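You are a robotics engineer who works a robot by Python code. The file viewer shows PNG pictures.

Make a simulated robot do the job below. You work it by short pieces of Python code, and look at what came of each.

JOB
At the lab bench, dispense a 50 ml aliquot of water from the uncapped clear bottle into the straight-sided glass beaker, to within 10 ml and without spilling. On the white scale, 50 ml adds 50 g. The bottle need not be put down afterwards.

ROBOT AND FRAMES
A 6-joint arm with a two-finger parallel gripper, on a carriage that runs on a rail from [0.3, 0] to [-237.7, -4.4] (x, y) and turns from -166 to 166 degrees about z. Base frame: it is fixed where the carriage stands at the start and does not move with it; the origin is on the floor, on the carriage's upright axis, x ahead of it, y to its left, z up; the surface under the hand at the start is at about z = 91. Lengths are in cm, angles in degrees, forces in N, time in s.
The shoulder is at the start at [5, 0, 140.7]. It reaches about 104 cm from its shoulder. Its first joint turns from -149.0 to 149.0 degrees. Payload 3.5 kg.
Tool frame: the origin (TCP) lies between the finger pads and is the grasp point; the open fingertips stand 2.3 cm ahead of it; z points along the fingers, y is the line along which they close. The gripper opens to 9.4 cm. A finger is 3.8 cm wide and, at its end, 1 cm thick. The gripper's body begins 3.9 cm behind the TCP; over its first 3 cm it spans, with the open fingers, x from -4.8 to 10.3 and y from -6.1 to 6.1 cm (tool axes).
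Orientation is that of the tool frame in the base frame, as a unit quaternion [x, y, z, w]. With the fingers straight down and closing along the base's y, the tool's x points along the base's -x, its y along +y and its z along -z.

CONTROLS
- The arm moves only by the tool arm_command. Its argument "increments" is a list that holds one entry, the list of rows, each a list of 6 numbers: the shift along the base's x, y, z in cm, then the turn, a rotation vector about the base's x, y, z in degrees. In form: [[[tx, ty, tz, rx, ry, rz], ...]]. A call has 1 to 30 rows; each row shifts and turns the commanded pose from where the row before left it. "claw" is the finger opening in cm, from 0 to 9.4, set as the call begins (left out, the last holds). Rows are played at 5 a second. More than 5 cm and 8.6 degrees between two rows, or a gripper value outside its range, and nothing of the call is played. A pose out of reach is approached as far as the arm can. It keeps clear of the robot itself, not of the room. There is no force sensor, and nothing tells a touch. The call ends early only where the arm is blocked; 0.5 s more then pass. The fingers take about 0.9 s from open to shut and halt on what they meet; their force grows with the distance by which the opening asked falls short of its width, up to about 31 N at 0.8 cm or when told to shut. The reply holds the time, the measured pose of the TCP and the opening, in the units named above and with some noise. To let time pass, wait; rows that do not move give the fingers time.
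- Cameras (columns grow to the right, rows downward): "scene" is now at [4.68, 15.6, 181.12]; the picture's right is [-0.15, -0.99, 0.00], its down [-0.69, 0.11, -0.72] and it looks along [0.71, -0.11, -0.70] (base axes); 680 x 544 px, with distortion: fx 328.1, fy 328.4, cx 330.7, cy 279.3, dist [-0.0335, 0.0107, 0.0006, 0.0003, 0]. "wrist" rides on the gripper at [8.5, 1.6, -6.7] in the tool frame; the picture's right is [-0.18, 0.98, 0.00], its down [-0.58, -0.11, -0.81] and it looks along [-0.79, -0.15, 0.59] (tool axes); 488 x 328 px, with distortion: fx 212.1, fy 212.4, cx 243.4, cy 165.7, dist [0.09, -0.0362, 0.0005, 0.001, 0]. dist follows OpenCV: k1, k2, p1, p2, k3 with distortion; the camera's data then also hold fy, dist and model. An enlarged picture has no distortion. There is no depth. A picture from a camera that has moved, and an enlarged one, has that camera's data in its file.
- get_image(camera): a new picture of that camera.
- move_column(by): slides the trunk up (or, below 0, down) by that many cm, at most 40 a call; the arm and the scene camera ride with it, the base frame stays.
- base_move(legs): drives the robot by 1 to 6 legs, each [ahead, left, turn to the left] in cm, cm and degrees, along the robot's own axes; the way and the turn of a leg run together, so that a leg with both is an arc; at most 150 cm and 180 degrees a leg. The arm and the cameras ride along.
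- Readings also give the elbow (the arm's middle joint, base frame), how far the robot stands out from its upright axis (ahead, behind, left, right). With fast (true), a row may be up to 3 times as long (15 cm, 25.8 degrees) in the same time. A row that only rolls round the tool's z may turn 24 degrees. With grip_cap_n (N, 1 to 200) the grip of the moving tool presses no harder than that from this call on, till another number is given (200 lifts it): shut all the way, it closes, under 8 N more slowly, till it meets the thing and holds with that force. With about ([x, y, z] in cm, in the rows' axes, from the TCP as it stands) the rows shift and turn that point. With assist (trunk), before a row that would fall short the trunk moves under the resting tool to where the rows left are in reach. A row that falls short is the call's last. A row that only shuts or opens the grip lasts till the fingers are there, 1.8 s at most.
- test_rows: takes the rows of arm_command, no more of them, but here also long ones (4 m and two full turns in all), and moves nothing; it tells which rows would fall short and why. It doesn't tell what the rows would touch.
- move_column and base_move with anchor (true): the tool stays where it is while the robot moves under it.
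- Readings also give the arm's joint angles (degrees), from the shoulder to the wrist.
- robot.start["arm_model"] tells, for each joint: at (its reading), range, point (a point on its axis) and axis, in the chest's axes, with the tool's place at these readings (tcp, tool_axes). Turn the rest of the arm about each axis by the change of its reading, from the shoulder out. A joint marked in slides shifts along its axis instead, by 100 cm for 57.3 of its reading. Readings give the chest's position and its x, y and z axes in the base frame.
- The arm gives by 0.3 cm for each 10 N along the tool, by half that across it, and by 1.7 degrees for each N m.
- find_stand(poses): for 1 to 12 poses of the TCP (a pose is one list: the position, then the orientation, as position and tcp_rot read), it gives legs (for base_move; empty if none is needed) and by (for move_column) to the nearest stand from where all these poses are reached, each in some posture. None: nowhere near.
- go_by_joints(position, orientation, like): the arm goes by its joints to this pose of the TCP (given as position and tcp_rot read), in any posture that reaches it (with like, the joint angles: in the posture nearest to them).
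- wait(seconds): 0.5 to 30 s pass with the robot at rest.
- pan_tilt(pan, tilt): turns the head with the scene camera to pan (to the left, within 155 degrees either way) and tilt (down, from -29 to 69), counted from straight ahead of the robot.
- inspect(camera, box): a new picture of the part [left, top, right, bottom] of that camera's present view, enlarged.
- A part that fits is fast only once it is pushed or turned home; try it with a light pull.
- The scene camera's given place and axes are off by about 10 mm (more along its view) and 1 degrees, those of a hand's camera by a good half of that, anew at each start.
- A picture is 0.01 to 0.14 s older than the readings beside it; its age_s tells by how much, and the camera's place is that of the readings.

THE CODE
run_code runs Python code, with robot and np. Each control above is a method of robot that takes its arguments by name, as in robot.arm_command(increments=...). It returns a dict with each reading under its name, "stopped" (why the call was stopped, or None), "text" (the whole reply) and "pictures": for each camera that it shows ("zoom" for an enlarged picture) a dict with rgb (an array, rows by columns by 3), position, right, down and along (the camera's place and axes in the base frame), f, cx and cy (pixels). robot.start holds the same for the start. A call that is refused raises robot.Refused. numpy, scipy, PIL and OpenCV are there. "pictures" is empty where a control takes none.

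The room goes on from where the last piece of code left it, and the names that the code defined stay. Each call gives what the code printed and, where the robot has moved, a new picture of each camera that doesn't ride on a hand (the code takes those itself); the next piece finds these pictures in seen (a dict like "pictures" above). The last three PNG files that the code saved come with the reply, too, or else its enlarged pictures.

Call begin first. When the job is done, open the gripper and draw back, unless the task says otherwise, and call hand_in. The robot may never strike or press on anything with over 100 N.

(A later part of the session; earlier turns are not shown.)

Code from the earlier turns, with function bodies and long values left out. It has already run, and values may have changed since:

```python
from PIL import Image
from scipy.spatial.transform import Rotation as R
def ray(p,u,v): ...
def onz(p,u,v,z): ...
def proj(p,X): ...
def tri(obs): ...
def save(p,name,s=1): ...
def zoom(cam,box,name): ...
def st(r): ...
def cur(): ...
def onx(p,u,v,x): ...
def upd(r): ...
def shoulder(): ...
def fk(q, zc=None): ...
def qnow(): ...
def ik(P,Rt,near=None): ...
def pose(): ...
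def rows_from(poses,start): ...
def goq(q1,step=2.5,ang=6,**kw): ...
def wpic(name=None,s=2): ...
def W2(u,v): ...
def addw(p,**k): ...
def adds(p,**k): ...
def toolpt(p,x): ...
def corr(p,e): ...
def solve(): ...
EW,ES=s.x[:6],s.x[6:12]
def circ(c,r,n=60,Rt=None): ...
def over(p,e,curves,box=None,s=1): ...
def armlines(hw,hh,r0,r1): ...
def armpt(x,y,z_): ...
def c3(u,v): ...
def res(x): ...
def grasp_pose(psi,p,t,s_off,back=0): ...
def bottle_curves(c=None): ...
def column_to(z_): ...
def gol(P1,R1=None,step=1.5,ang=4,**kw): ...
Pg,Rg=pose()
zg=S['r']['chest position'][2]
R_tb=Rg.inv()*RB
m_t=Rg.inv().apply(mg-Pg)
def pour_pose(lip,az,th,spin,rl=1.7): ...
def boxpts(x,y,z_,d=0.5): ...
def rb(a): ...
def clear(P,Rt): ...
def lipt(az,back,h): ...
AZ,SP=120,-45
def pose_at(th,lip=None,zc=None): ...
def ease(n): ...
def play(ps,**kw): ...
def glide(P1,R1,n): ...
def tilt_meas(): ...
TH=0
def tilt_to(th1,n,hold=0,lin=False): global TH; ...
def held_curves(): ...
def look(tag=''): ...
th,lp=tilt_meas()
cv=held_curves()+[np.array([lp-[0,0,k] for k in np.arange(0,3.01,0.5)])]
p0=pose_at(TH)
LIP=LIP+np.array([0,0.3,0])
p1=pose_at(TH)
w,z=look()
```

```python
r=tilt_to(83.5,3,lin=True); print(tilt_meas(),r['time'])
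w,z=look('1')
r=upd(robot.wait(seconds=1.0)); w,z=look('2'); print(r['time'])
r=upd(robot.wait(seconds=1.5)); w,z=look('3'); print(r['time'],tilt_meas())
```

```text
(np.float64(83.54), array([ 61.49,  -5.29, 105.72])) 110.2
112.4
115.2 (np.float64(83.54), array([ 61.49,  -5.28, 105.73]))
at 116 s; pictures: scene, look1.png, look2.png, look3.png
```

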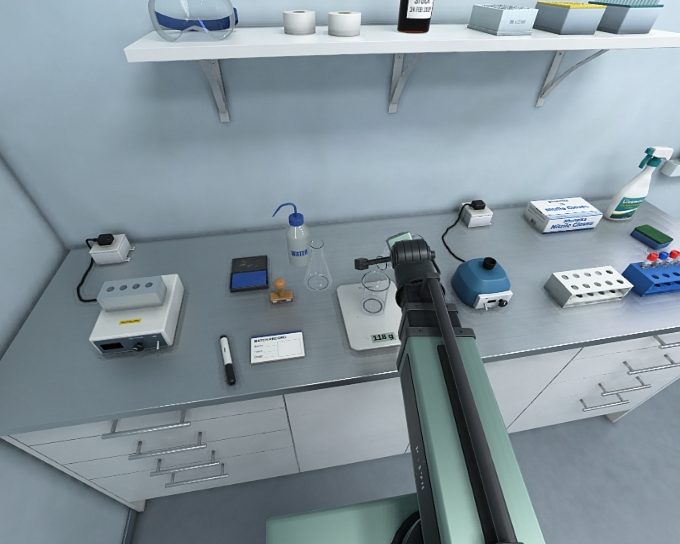

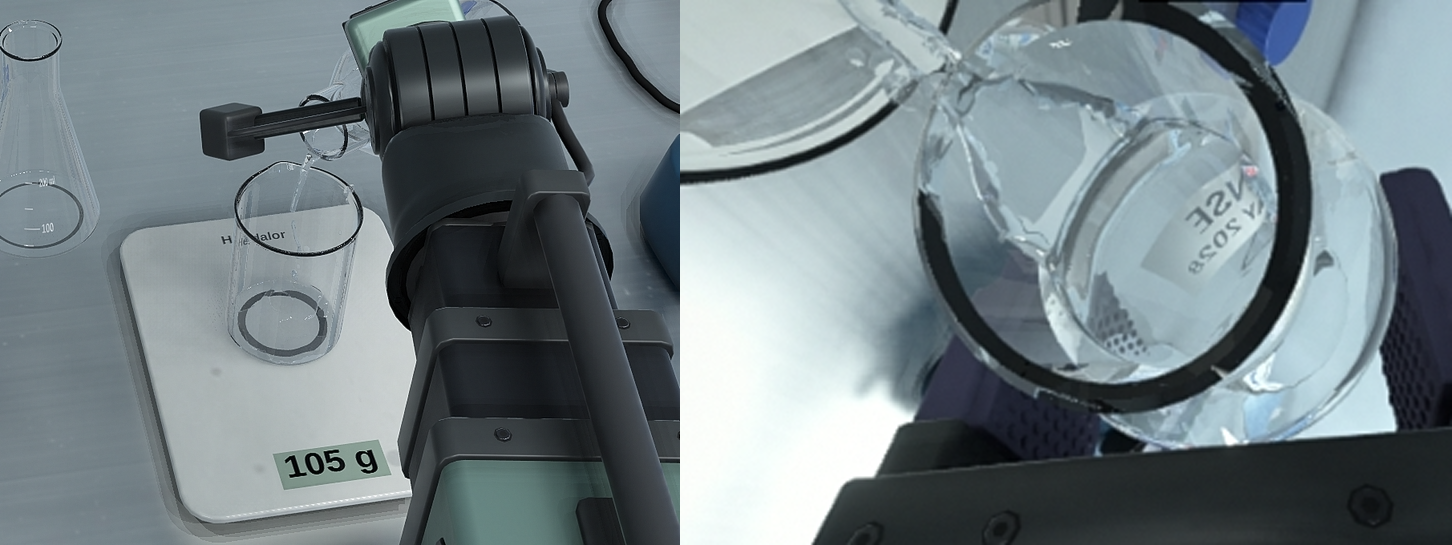

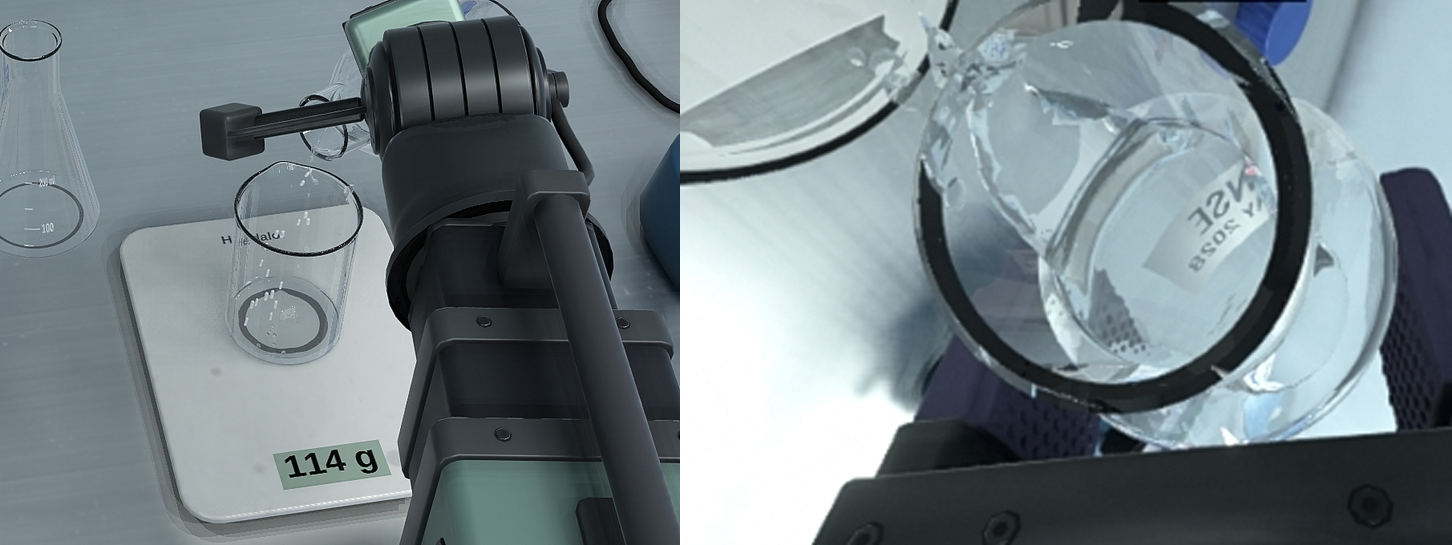

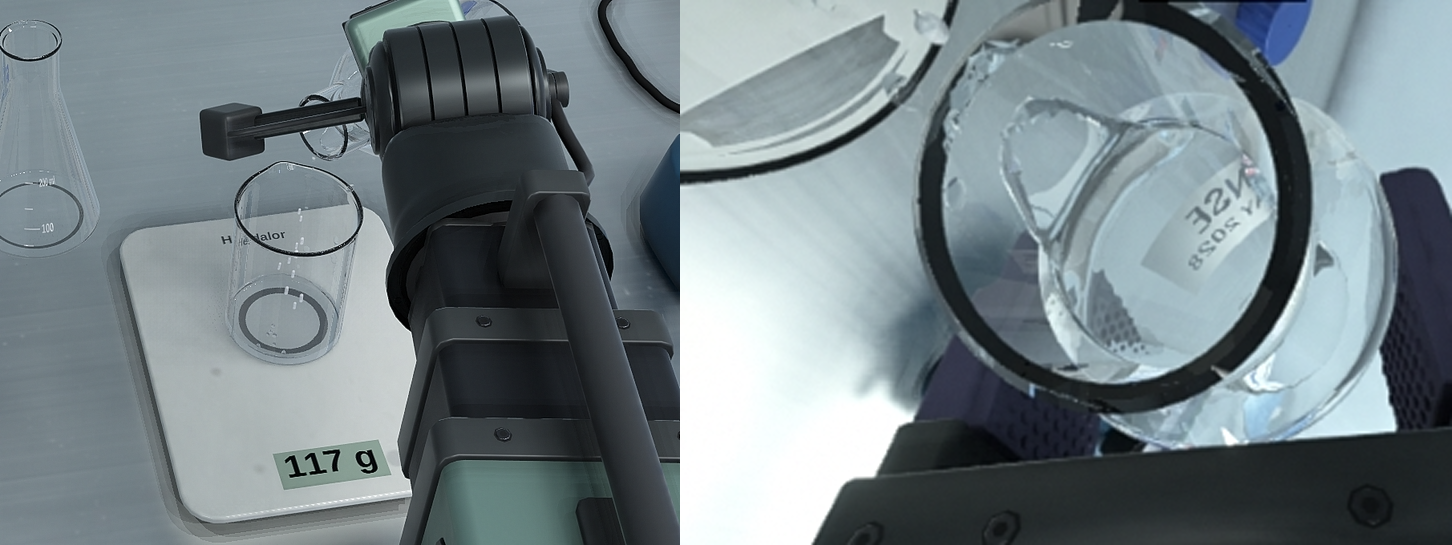

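```python
p0=pose_at(TH); LIP=LIP+0.6*np.array([np.cos(np.radians(AZ)),np.sin(np.radians(AZ)),0]); p1=pose_at(TH)
r=play([(p0[0]+(p1[0]-p0[0])*t,p0[1]) for t in ease(4)])
w,z=look('1')
r=tilt_to(85.5,3,lin=True); print(tilt_meas(),r['time'])
w,z=look('2')
r=upd(robot.wait(seconds=2.5)); w,z=look('3'); print(r['time'],tilt_meas(),clear(*pose()))
```

```text
(np.float64(85.67), array([ 61.32,  -4.66, 105.82])) 122.6
126.3 (np.float64(85.67), array([ 61.33,  -4.65, 105.81])) [  2.48   1.49 102.4 ]
at 127 s; pictures: scene, look1.png, look2.png, look3.png
```

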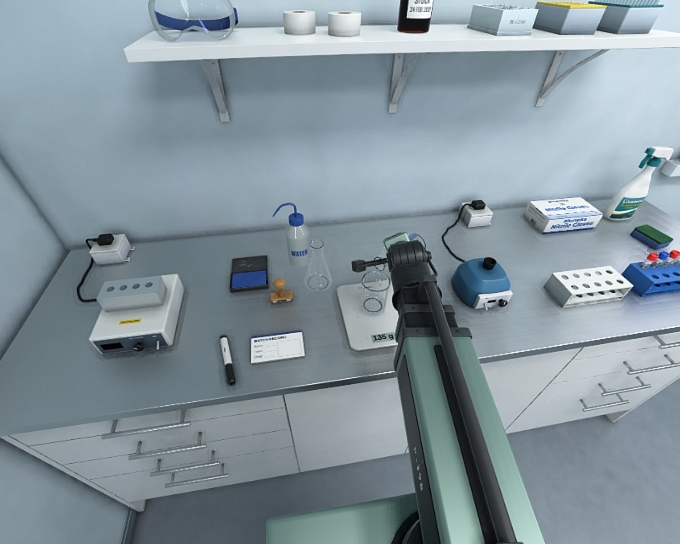

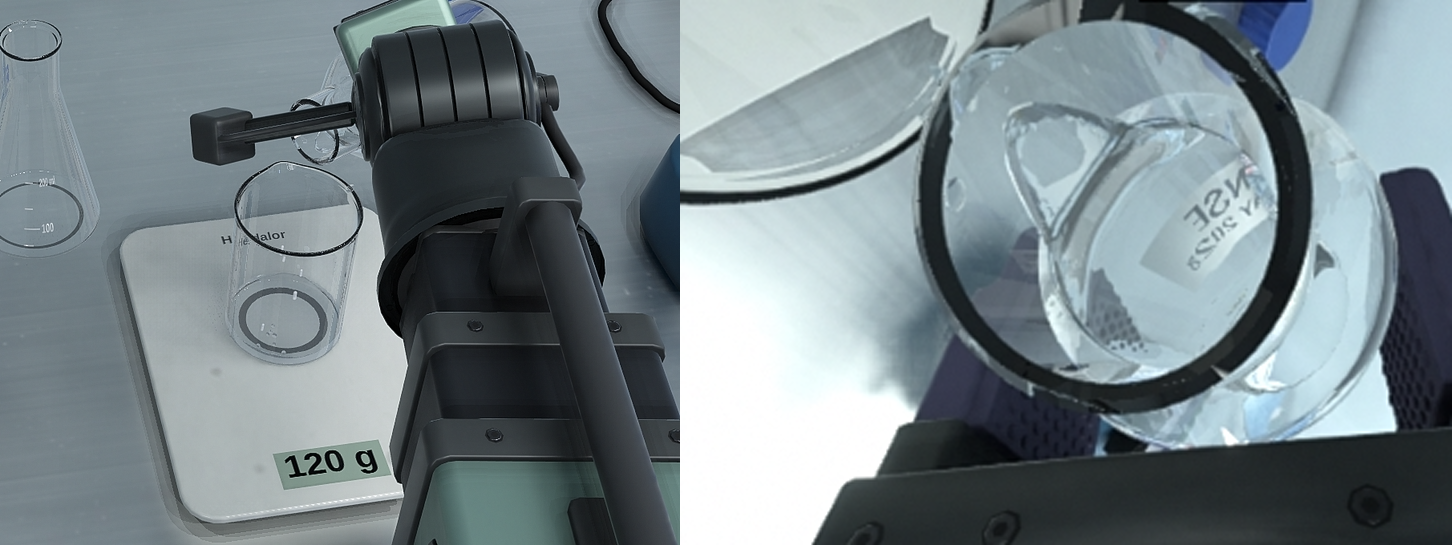

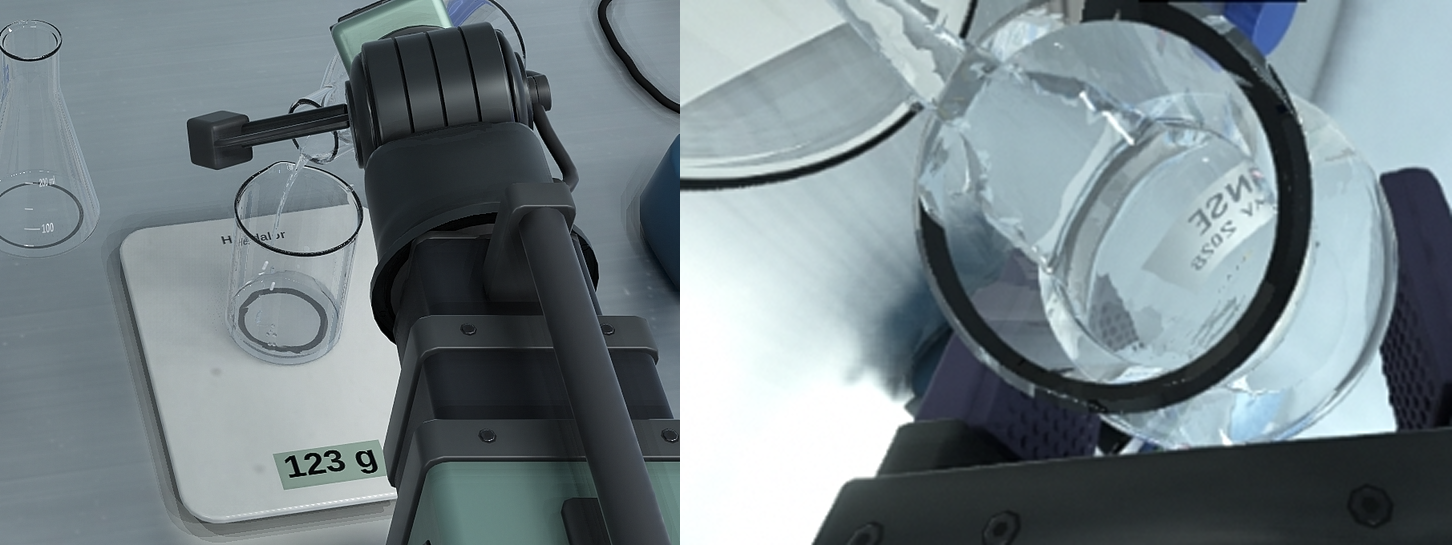

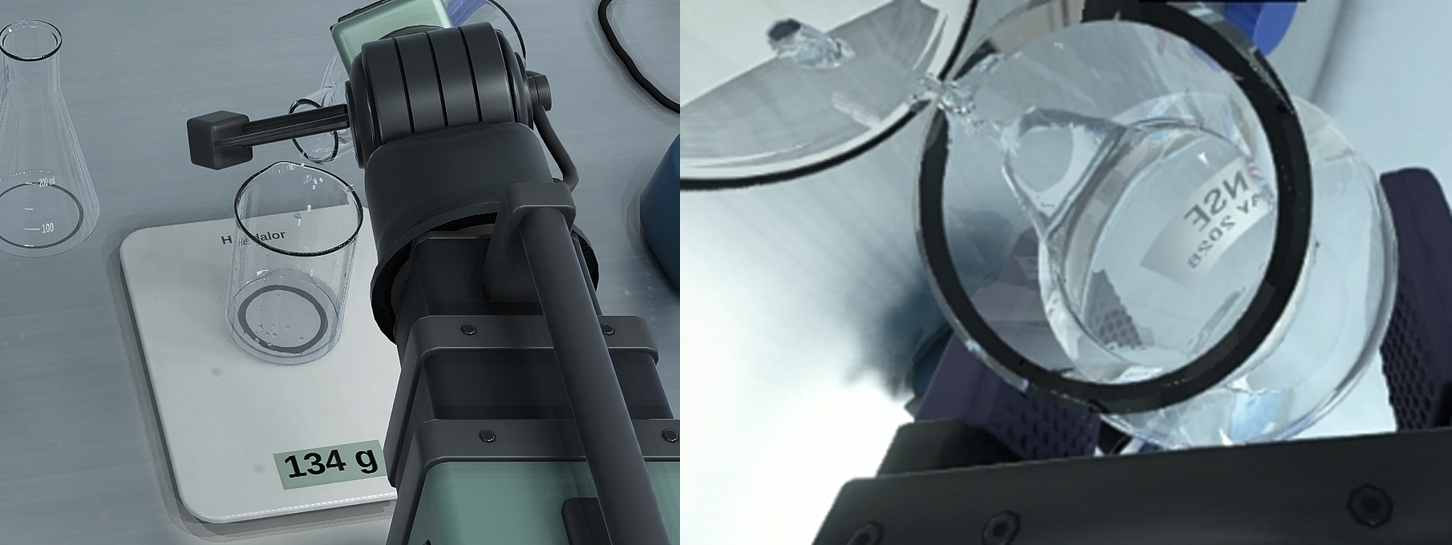

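```python
r=tilt_to(87.1,2,lin=True); print(tilt_meas(),r['time'])
w,z=look('1')
r=upd(robot.wait(seconds=1.8)); w,z=look('2'); print(r['time'],tilt_meas())
r=tilt_to(80,6); print(tilt_meas(),r['time'])
r=upd(robot.wait(seconds=2)); w,z=look('3'); print(clear(*pose()))
```

```text
(np.float64(87.18), array([ 61.18,  -4.78, 106.05])) 131.4
134.4 (np.float64(87.18), array([ 61.16,  -4.77, 106.06]))
(np.float64(80.35), array([ 61.33,  -4.71, 105.44])) 137.3
[  2.05   0.81 101.37]
at 139 s; pictures: scene, look1.png, look2.png, look3.png
```

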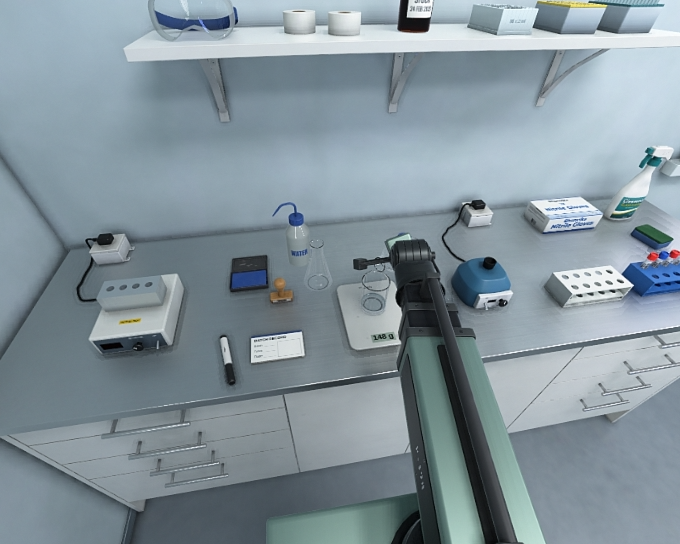

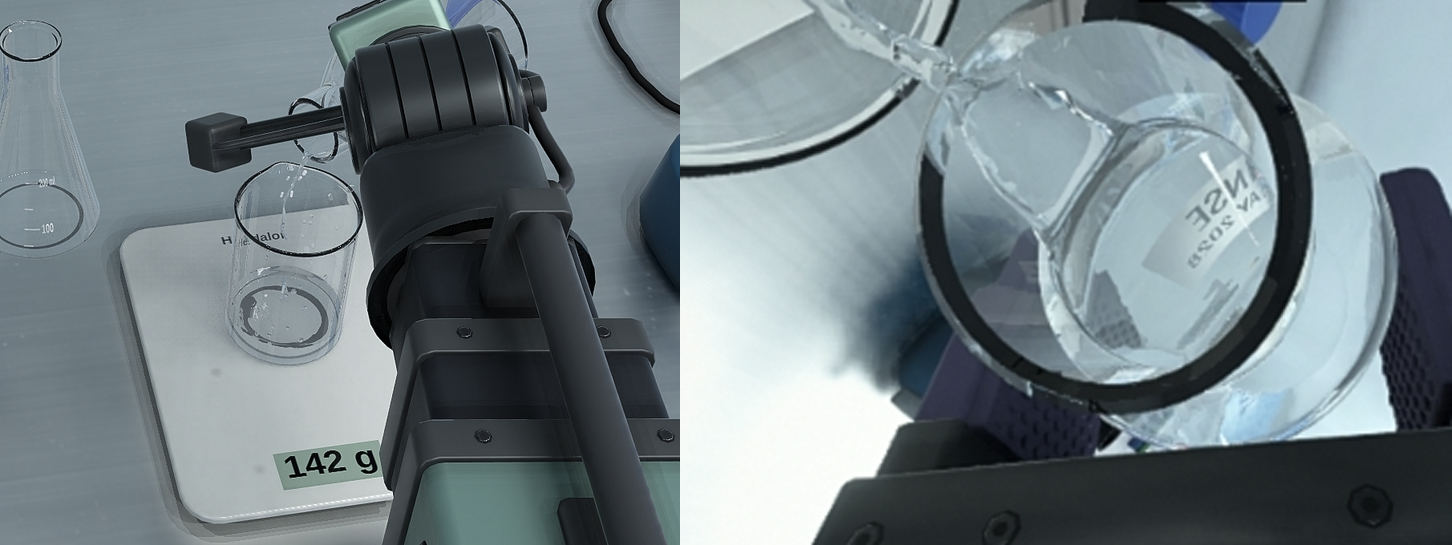

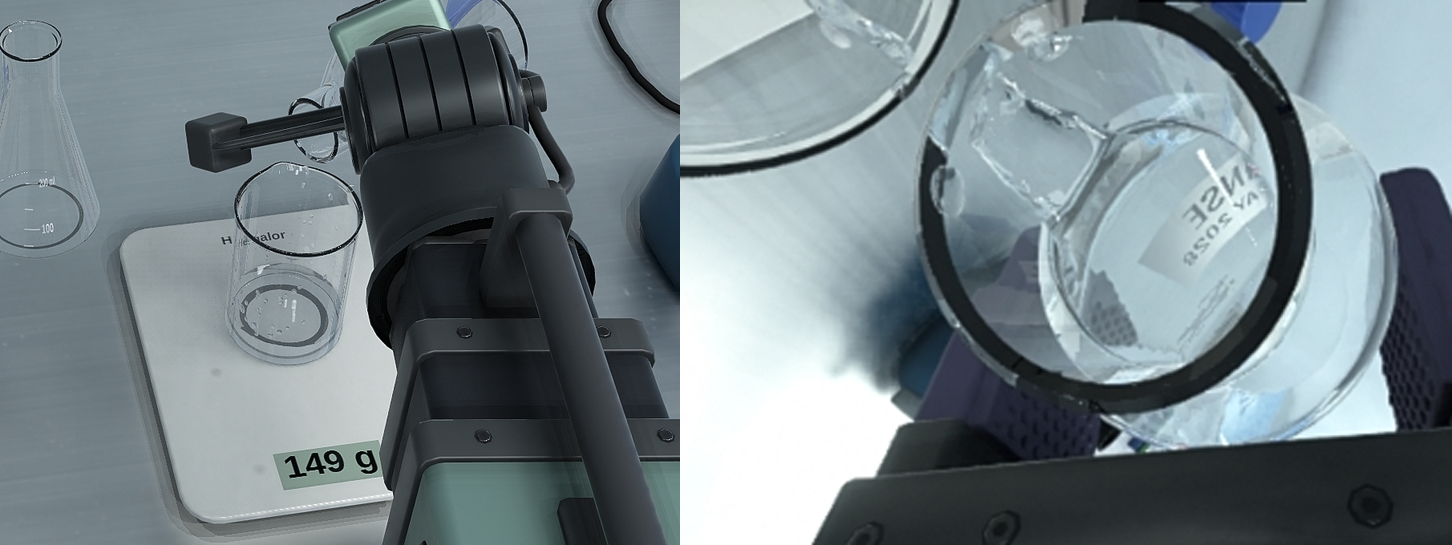

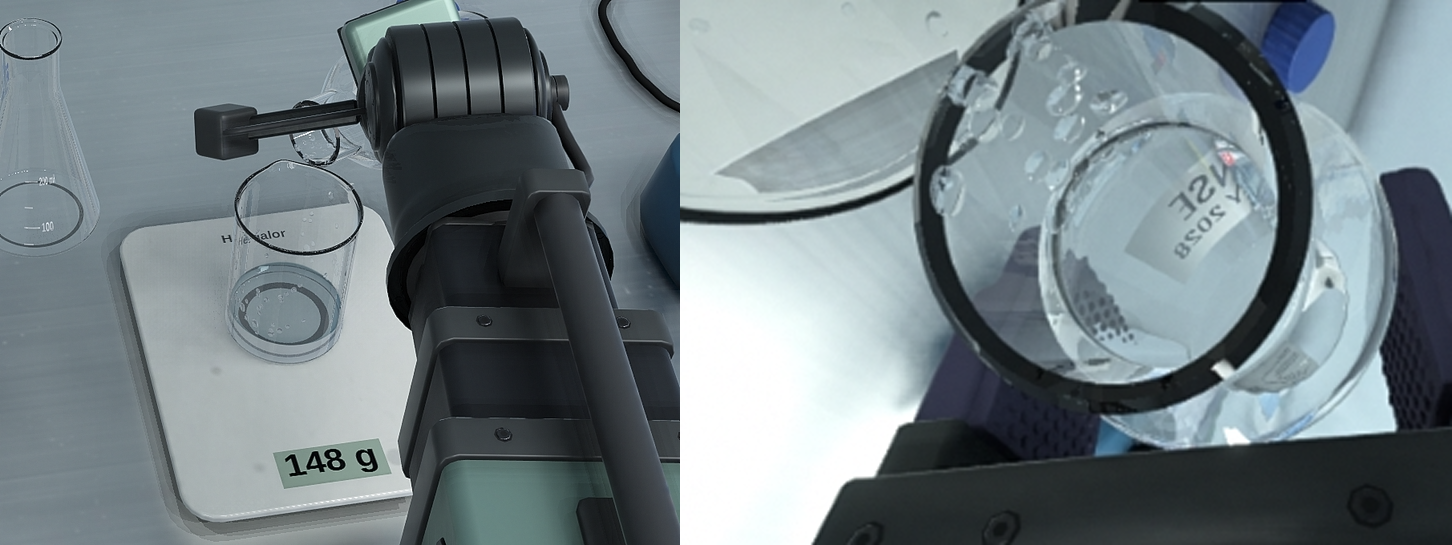

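```python
r=column_to(120.5)
r=tilt_to(68,8); print(tilt_meas(),clear(*pose()))
r=column_to(129)
r=tilt_to(0,30); st(r); print(tilt_meas())
w23=wpic('w23.png')
z=zoom('scene',[320,270,440,385],'z.png')
```

```text
(np.float64(68.48), array([ 61.15,  -4.71, 107.74])) [  1.69   1.72 101.03]
{'stopped': None, 'time': 150.3, 'position': [61.76, -7.7, 117.98], 'tcp_rot': [0.721, 0.55, 0.334, -0.256], 'gripper_width': 6.84, 'joint angles': [20.9, 0.0, 4.9, 4.9, 49.7, -94.3, 86.5], 'chest position': [0.07, 0.07, 128.99], 'robot x, y, heading': [0.31, 0.06, -0.1]}
(np.float64(0.08), array([ 60.93,  -5.09, 124.31]))
at 150 s; pictures: scene, w23.png, z.png
```

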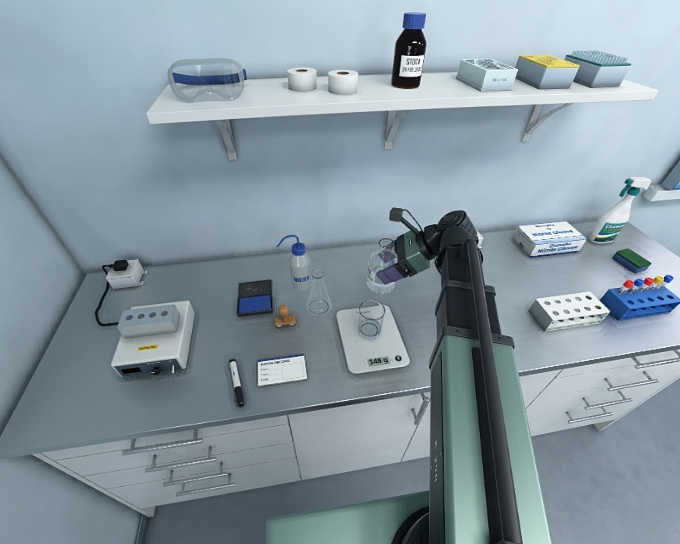

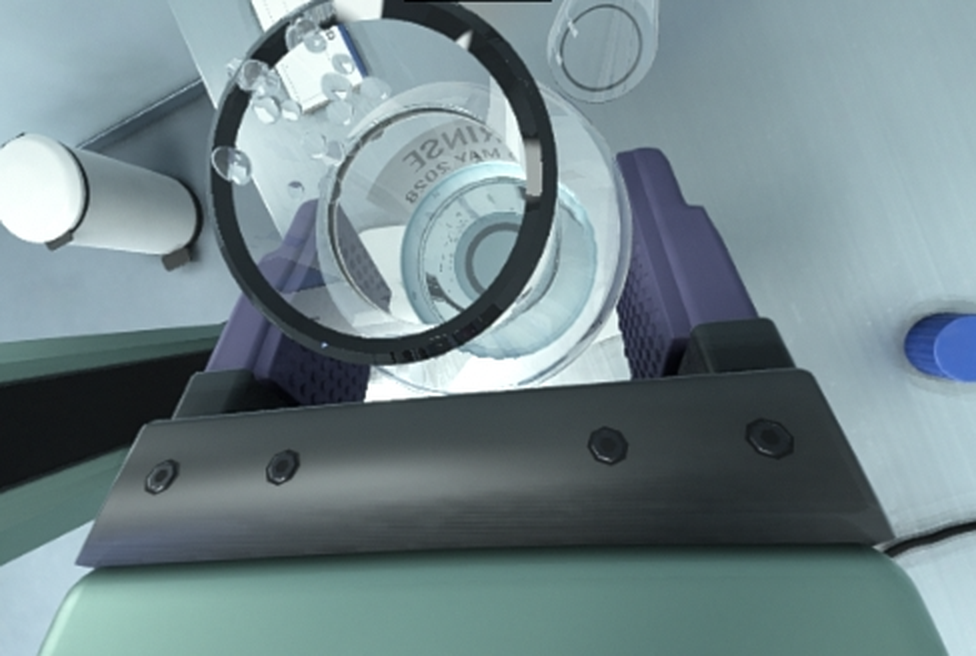

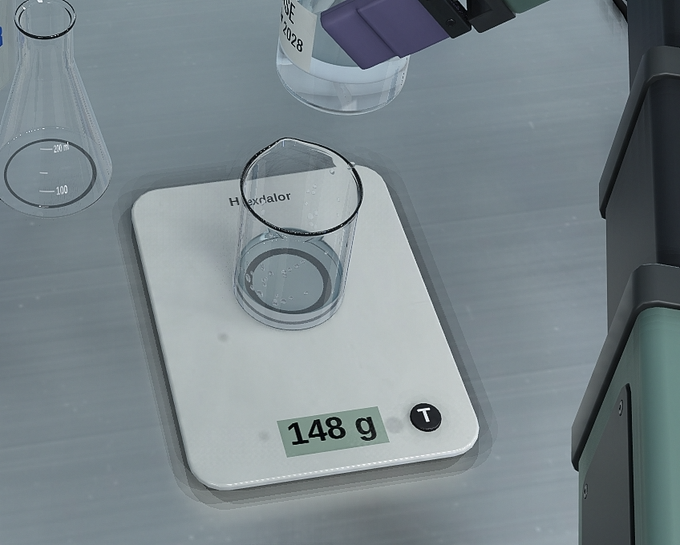

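```python
def place_pose(xy,psi):
    Rb=R.from_euler('z',psi,degrees=True); Rt=Rb*R_tb.inv()
    return np.array([xy[0],xy[1],104.75])-Rt.apply(m_t),Rt
PP=place_pose([88.5,-2.3],72); print(ik(*PP,near=qnow()))
r=glide(*PP,24); st(r)
r=column_to(118); 
z=zoom('scene',[270,150,450,294],'z1.png')
r=column_to(zg+1.2); st(r); print(tilt_meas(),Pg)
z=zoom('scene',[290,160,450,328],'z2.png')
```

```text
(array([ 11.51,  80.6 ,  49.65, -85.12,  94.35]), np.float64(109.51563024200813))
{'stopped': None, 'time': 155.3, 'position': [87.97, -3.5, 118.01], 'tcp_rot': [0.735, 0.529, 0.343, -0.249], 'gripper_width': 6.84, 'joint angles': [11.6, 0.0, 11.6, 11.6, 50.0, -84.8, 94.5], 'chest position': [-0.01, 0.06, 128.96], 'robot x, y, heading': [0.31, 0.06, -0.1]}
{'stopped': None, 'time': 158.2, 'position': [88.07, -3.5, 99.83], 'tcp_rot': [0.735, 0.529, 0.344, -0.248], 'gripper_width': 6.84, 'joint angles': [11.5, 0.0, 11.6, 11.6, 49.9, -84.8, 94.6], 'chest position': [0.03, 0.01, 110.74], 'robot x, y, heading': [0.31, 0.06, -0.1]}
(np.float64(0.38), array([ 87.42,  -3.51, 106.16])) [94.86 -5.54 98.42]
at 158 s; pictures: scene, z1.png, z2.png
```

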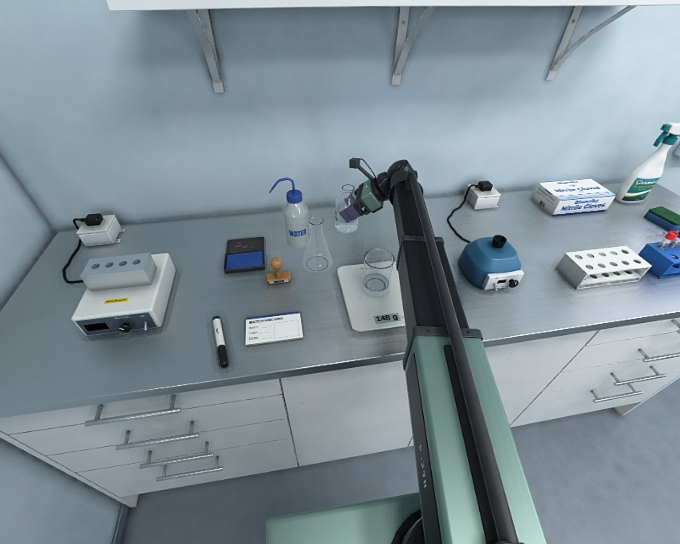

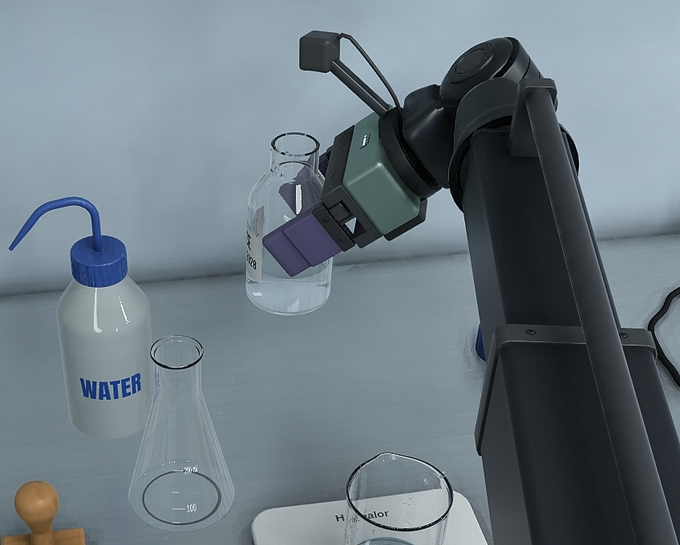

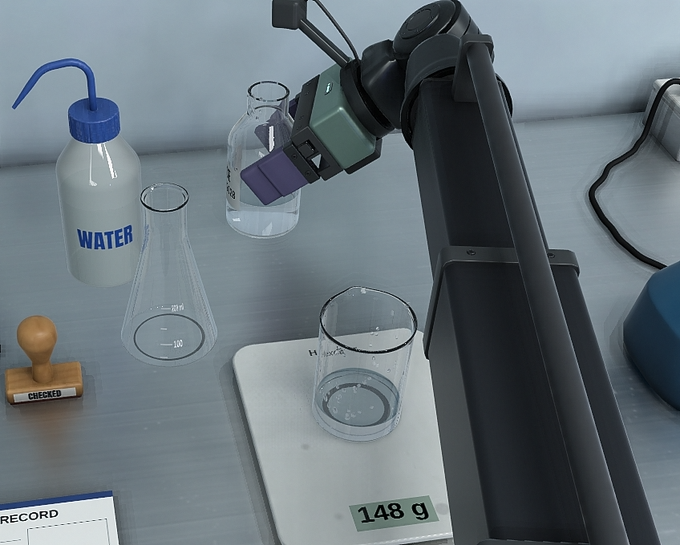

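```python
r=upd(robot.move_column(by=-0.9)); st(r)
dz=Pg[2]-0.05-r['position'][2]; print(dz)
r=upd(robot.move_column(by=float(dz))); st(r)
r=upd(robot.wait(seconds=0.5)); st(r)
if abs(r['position'][2]-Pg[2])<0.25:
    r=upd(robot.arm_command(increments=[[[0,0,0,0,0,0]]*4],claw=7.4))
    r=upd(robot.arm_command(increments=[[[0,0,0,0,0,0]]*4],claw=9.4)); st(r)
w24=wpic('w24.png')
z=zoom('scene',[300,150,420,246],'z2.png')
```

```text
{'stopped': None, 'time': 159.0, 'position': [88.04, -3.57, 98.87], 'tcp_rot': [0.735, 0.529, 0.344, -0.248], 'gripper_width': 6.84, 'joint angles': [11.6, 0.0, 11.6, 11.6, 49.9, -84.8, 94.5], 'chest position': [0.07, -0.03, 110.11], 'robot x, y, heading': [0.31, 0.06, -0.1]}
-0.5
{'stopped': None, 'time': 159.6, 'position': [88.1, -3.61, 98.48], 'tcp_rot': [0.736, 0.528, 0.345, -0.248], 'gripper_width': 6.84, 'joint angles': [11.6, 0.0, 11.6, 11.6, 50.0, -84.7, 94.5], 'chest position': [0.01, 0.02, 109.5], 'robot x, y, heading': [0.31, 0.06, -0.1]}
{'stopped': None, 'time': 160.1, 'position': [88.11, -3.61, 98.47], 'tcp_rot': [0.735, 0.528, 0.344, -0.248], 'gripper_width': 6.84, 'joint angles': [11.6, 0.0, 11.6, 11.6, 50.0, -84.8, 94.5], 'chest position': [0.02, 0.01, 109.51], 'robot x, y, heading': [0.31, 0.06, -0.1]}
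{'stopped': None, 'time': 163.1, 'position': [87.99, -3.63, 98.36], 'tcp_rot': [0.735, 0.53, 0.342, -0.248], 'gripper_width': 9.35, 'joint angles': [11.5, 0.0, 11.6, 11.6, 49.7, -84.7, 94.5], 'chest position': [0.05, -0.0, 109.5], 'robot x, y, heading': [0.31, 0.06, -0.1]}
at 163 s; pictures: scene, w24.png, z2.png
```

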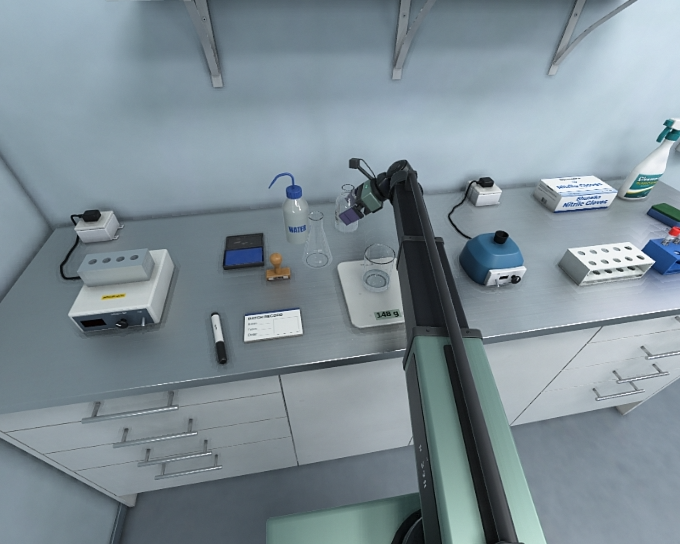

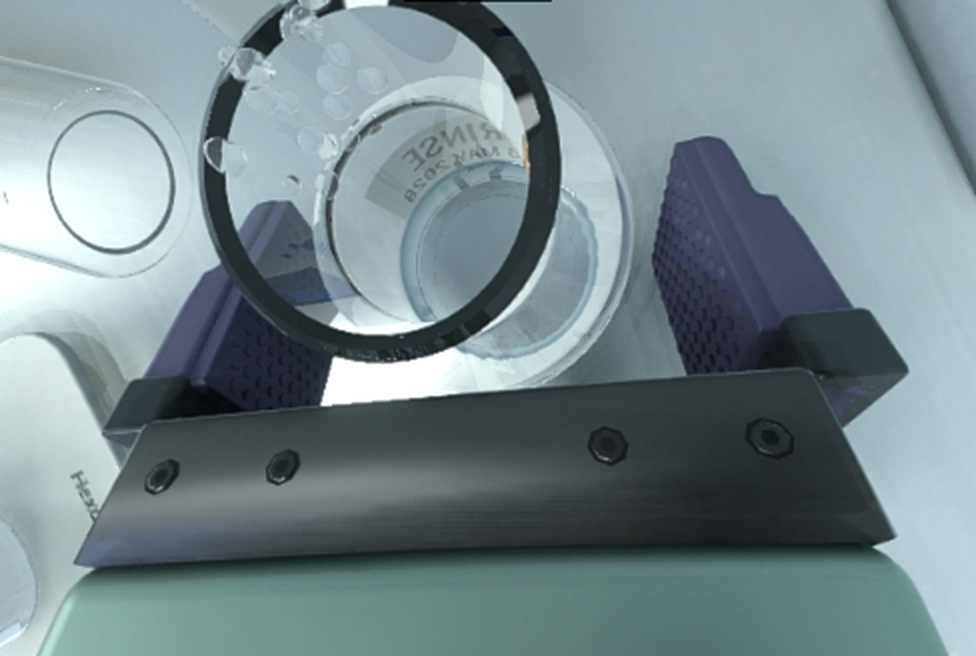

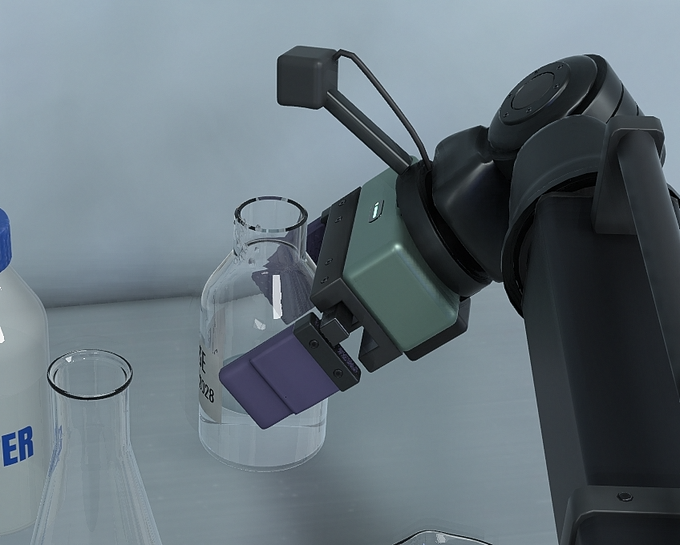

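```python
P,Rt=pose(); hd=np.array([np.cos(np.radians(72)),np.sin(np.radians(72)),0])
r=glide(P-8*hd,Rt,10); st(r)
r=column_to(128); st(r)
q=qnow(); r=goq([33,52,q[2],q[3],q[4]],step=2.5); st(r)
r=upd(robot.wait(seconds=2))
zf=zoom('scene',[225,215,425,400],'zf.png')
zf2=zoom('scene',[330,285,420,380],'zf2.png')
```

```text
{'stopped': None, 'time': 165.4, 'position': [85.59, -11.22, 98.4], 'tcp_rot': [0.735, 0.53, 0.343, -0.247], 'gripper_width': 9.35, 'joint angles': [17.3, 0.0, 11.5, 11.5, 49.9, -89.1, 90.8], 'chest position': [0.06, -0.01, 109.5], 'robot x, y, heading': [0.31, 0.06, -0.1]}
{'stopped': None, 'time': 168.0, 'position': [85.51, -11.29, 116.88], 'tcp_rot': [0.735, 0.53, 0.342, -0.248], 'gripper_width': 9.35, 'joint angles': [17.3, 0.0, 11.5, 11.5, 49.9, -89.1, 90.8], 'chest position': [-0.06, -0.04, 127.92], 'robot x, y, heading': [0.31, 0.06, -0.1]}
{'stopped': None, 'time': 171.2, 'position': [55.97, -17.25, 116.88], 'tcp_rot': [0.8, 0.425, 0.374, -0.198], 'gripper_width': 9.35, 'joint angles': [33.0, 0.0, 3.4, 3.4, 50.1, -89.2, 90.6], 'chest position': [-0.04, -0.05, 127.94], 'robot x, y, heading': [0.31, 0.06, -0.1]}
at 173 s; pictures: scene, zf.png, zf2.png
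```

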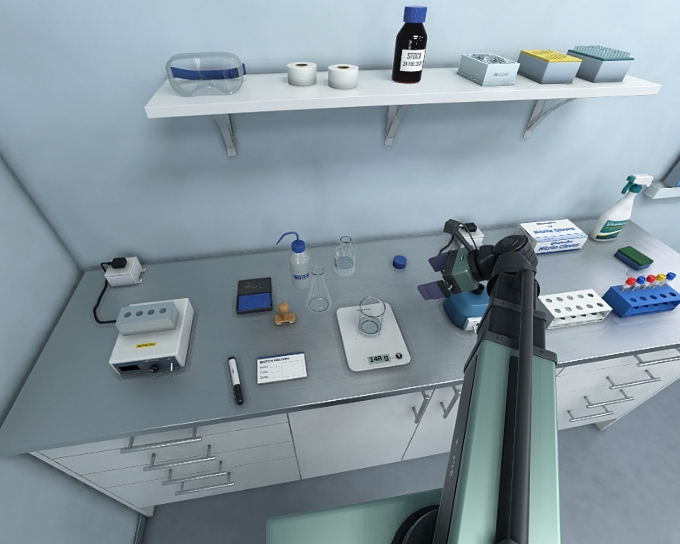

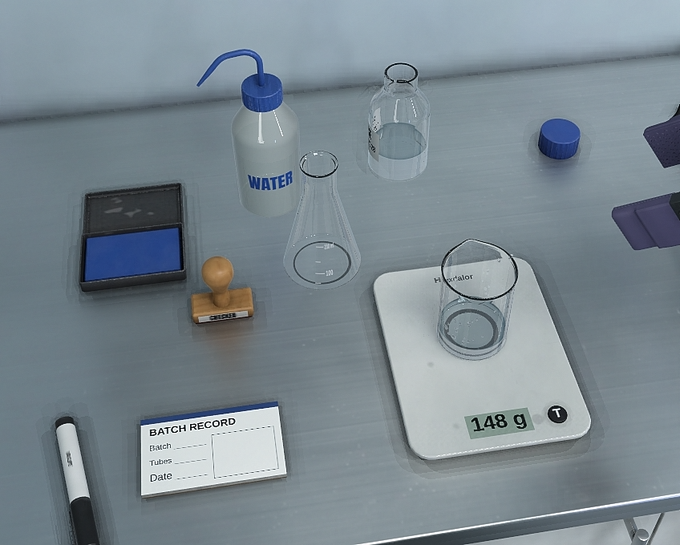

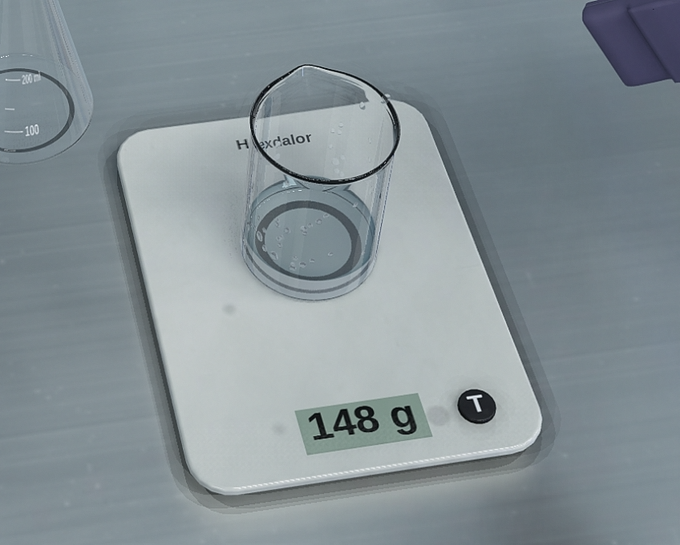

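Request:
hand_in()

```text
Handed in.
```

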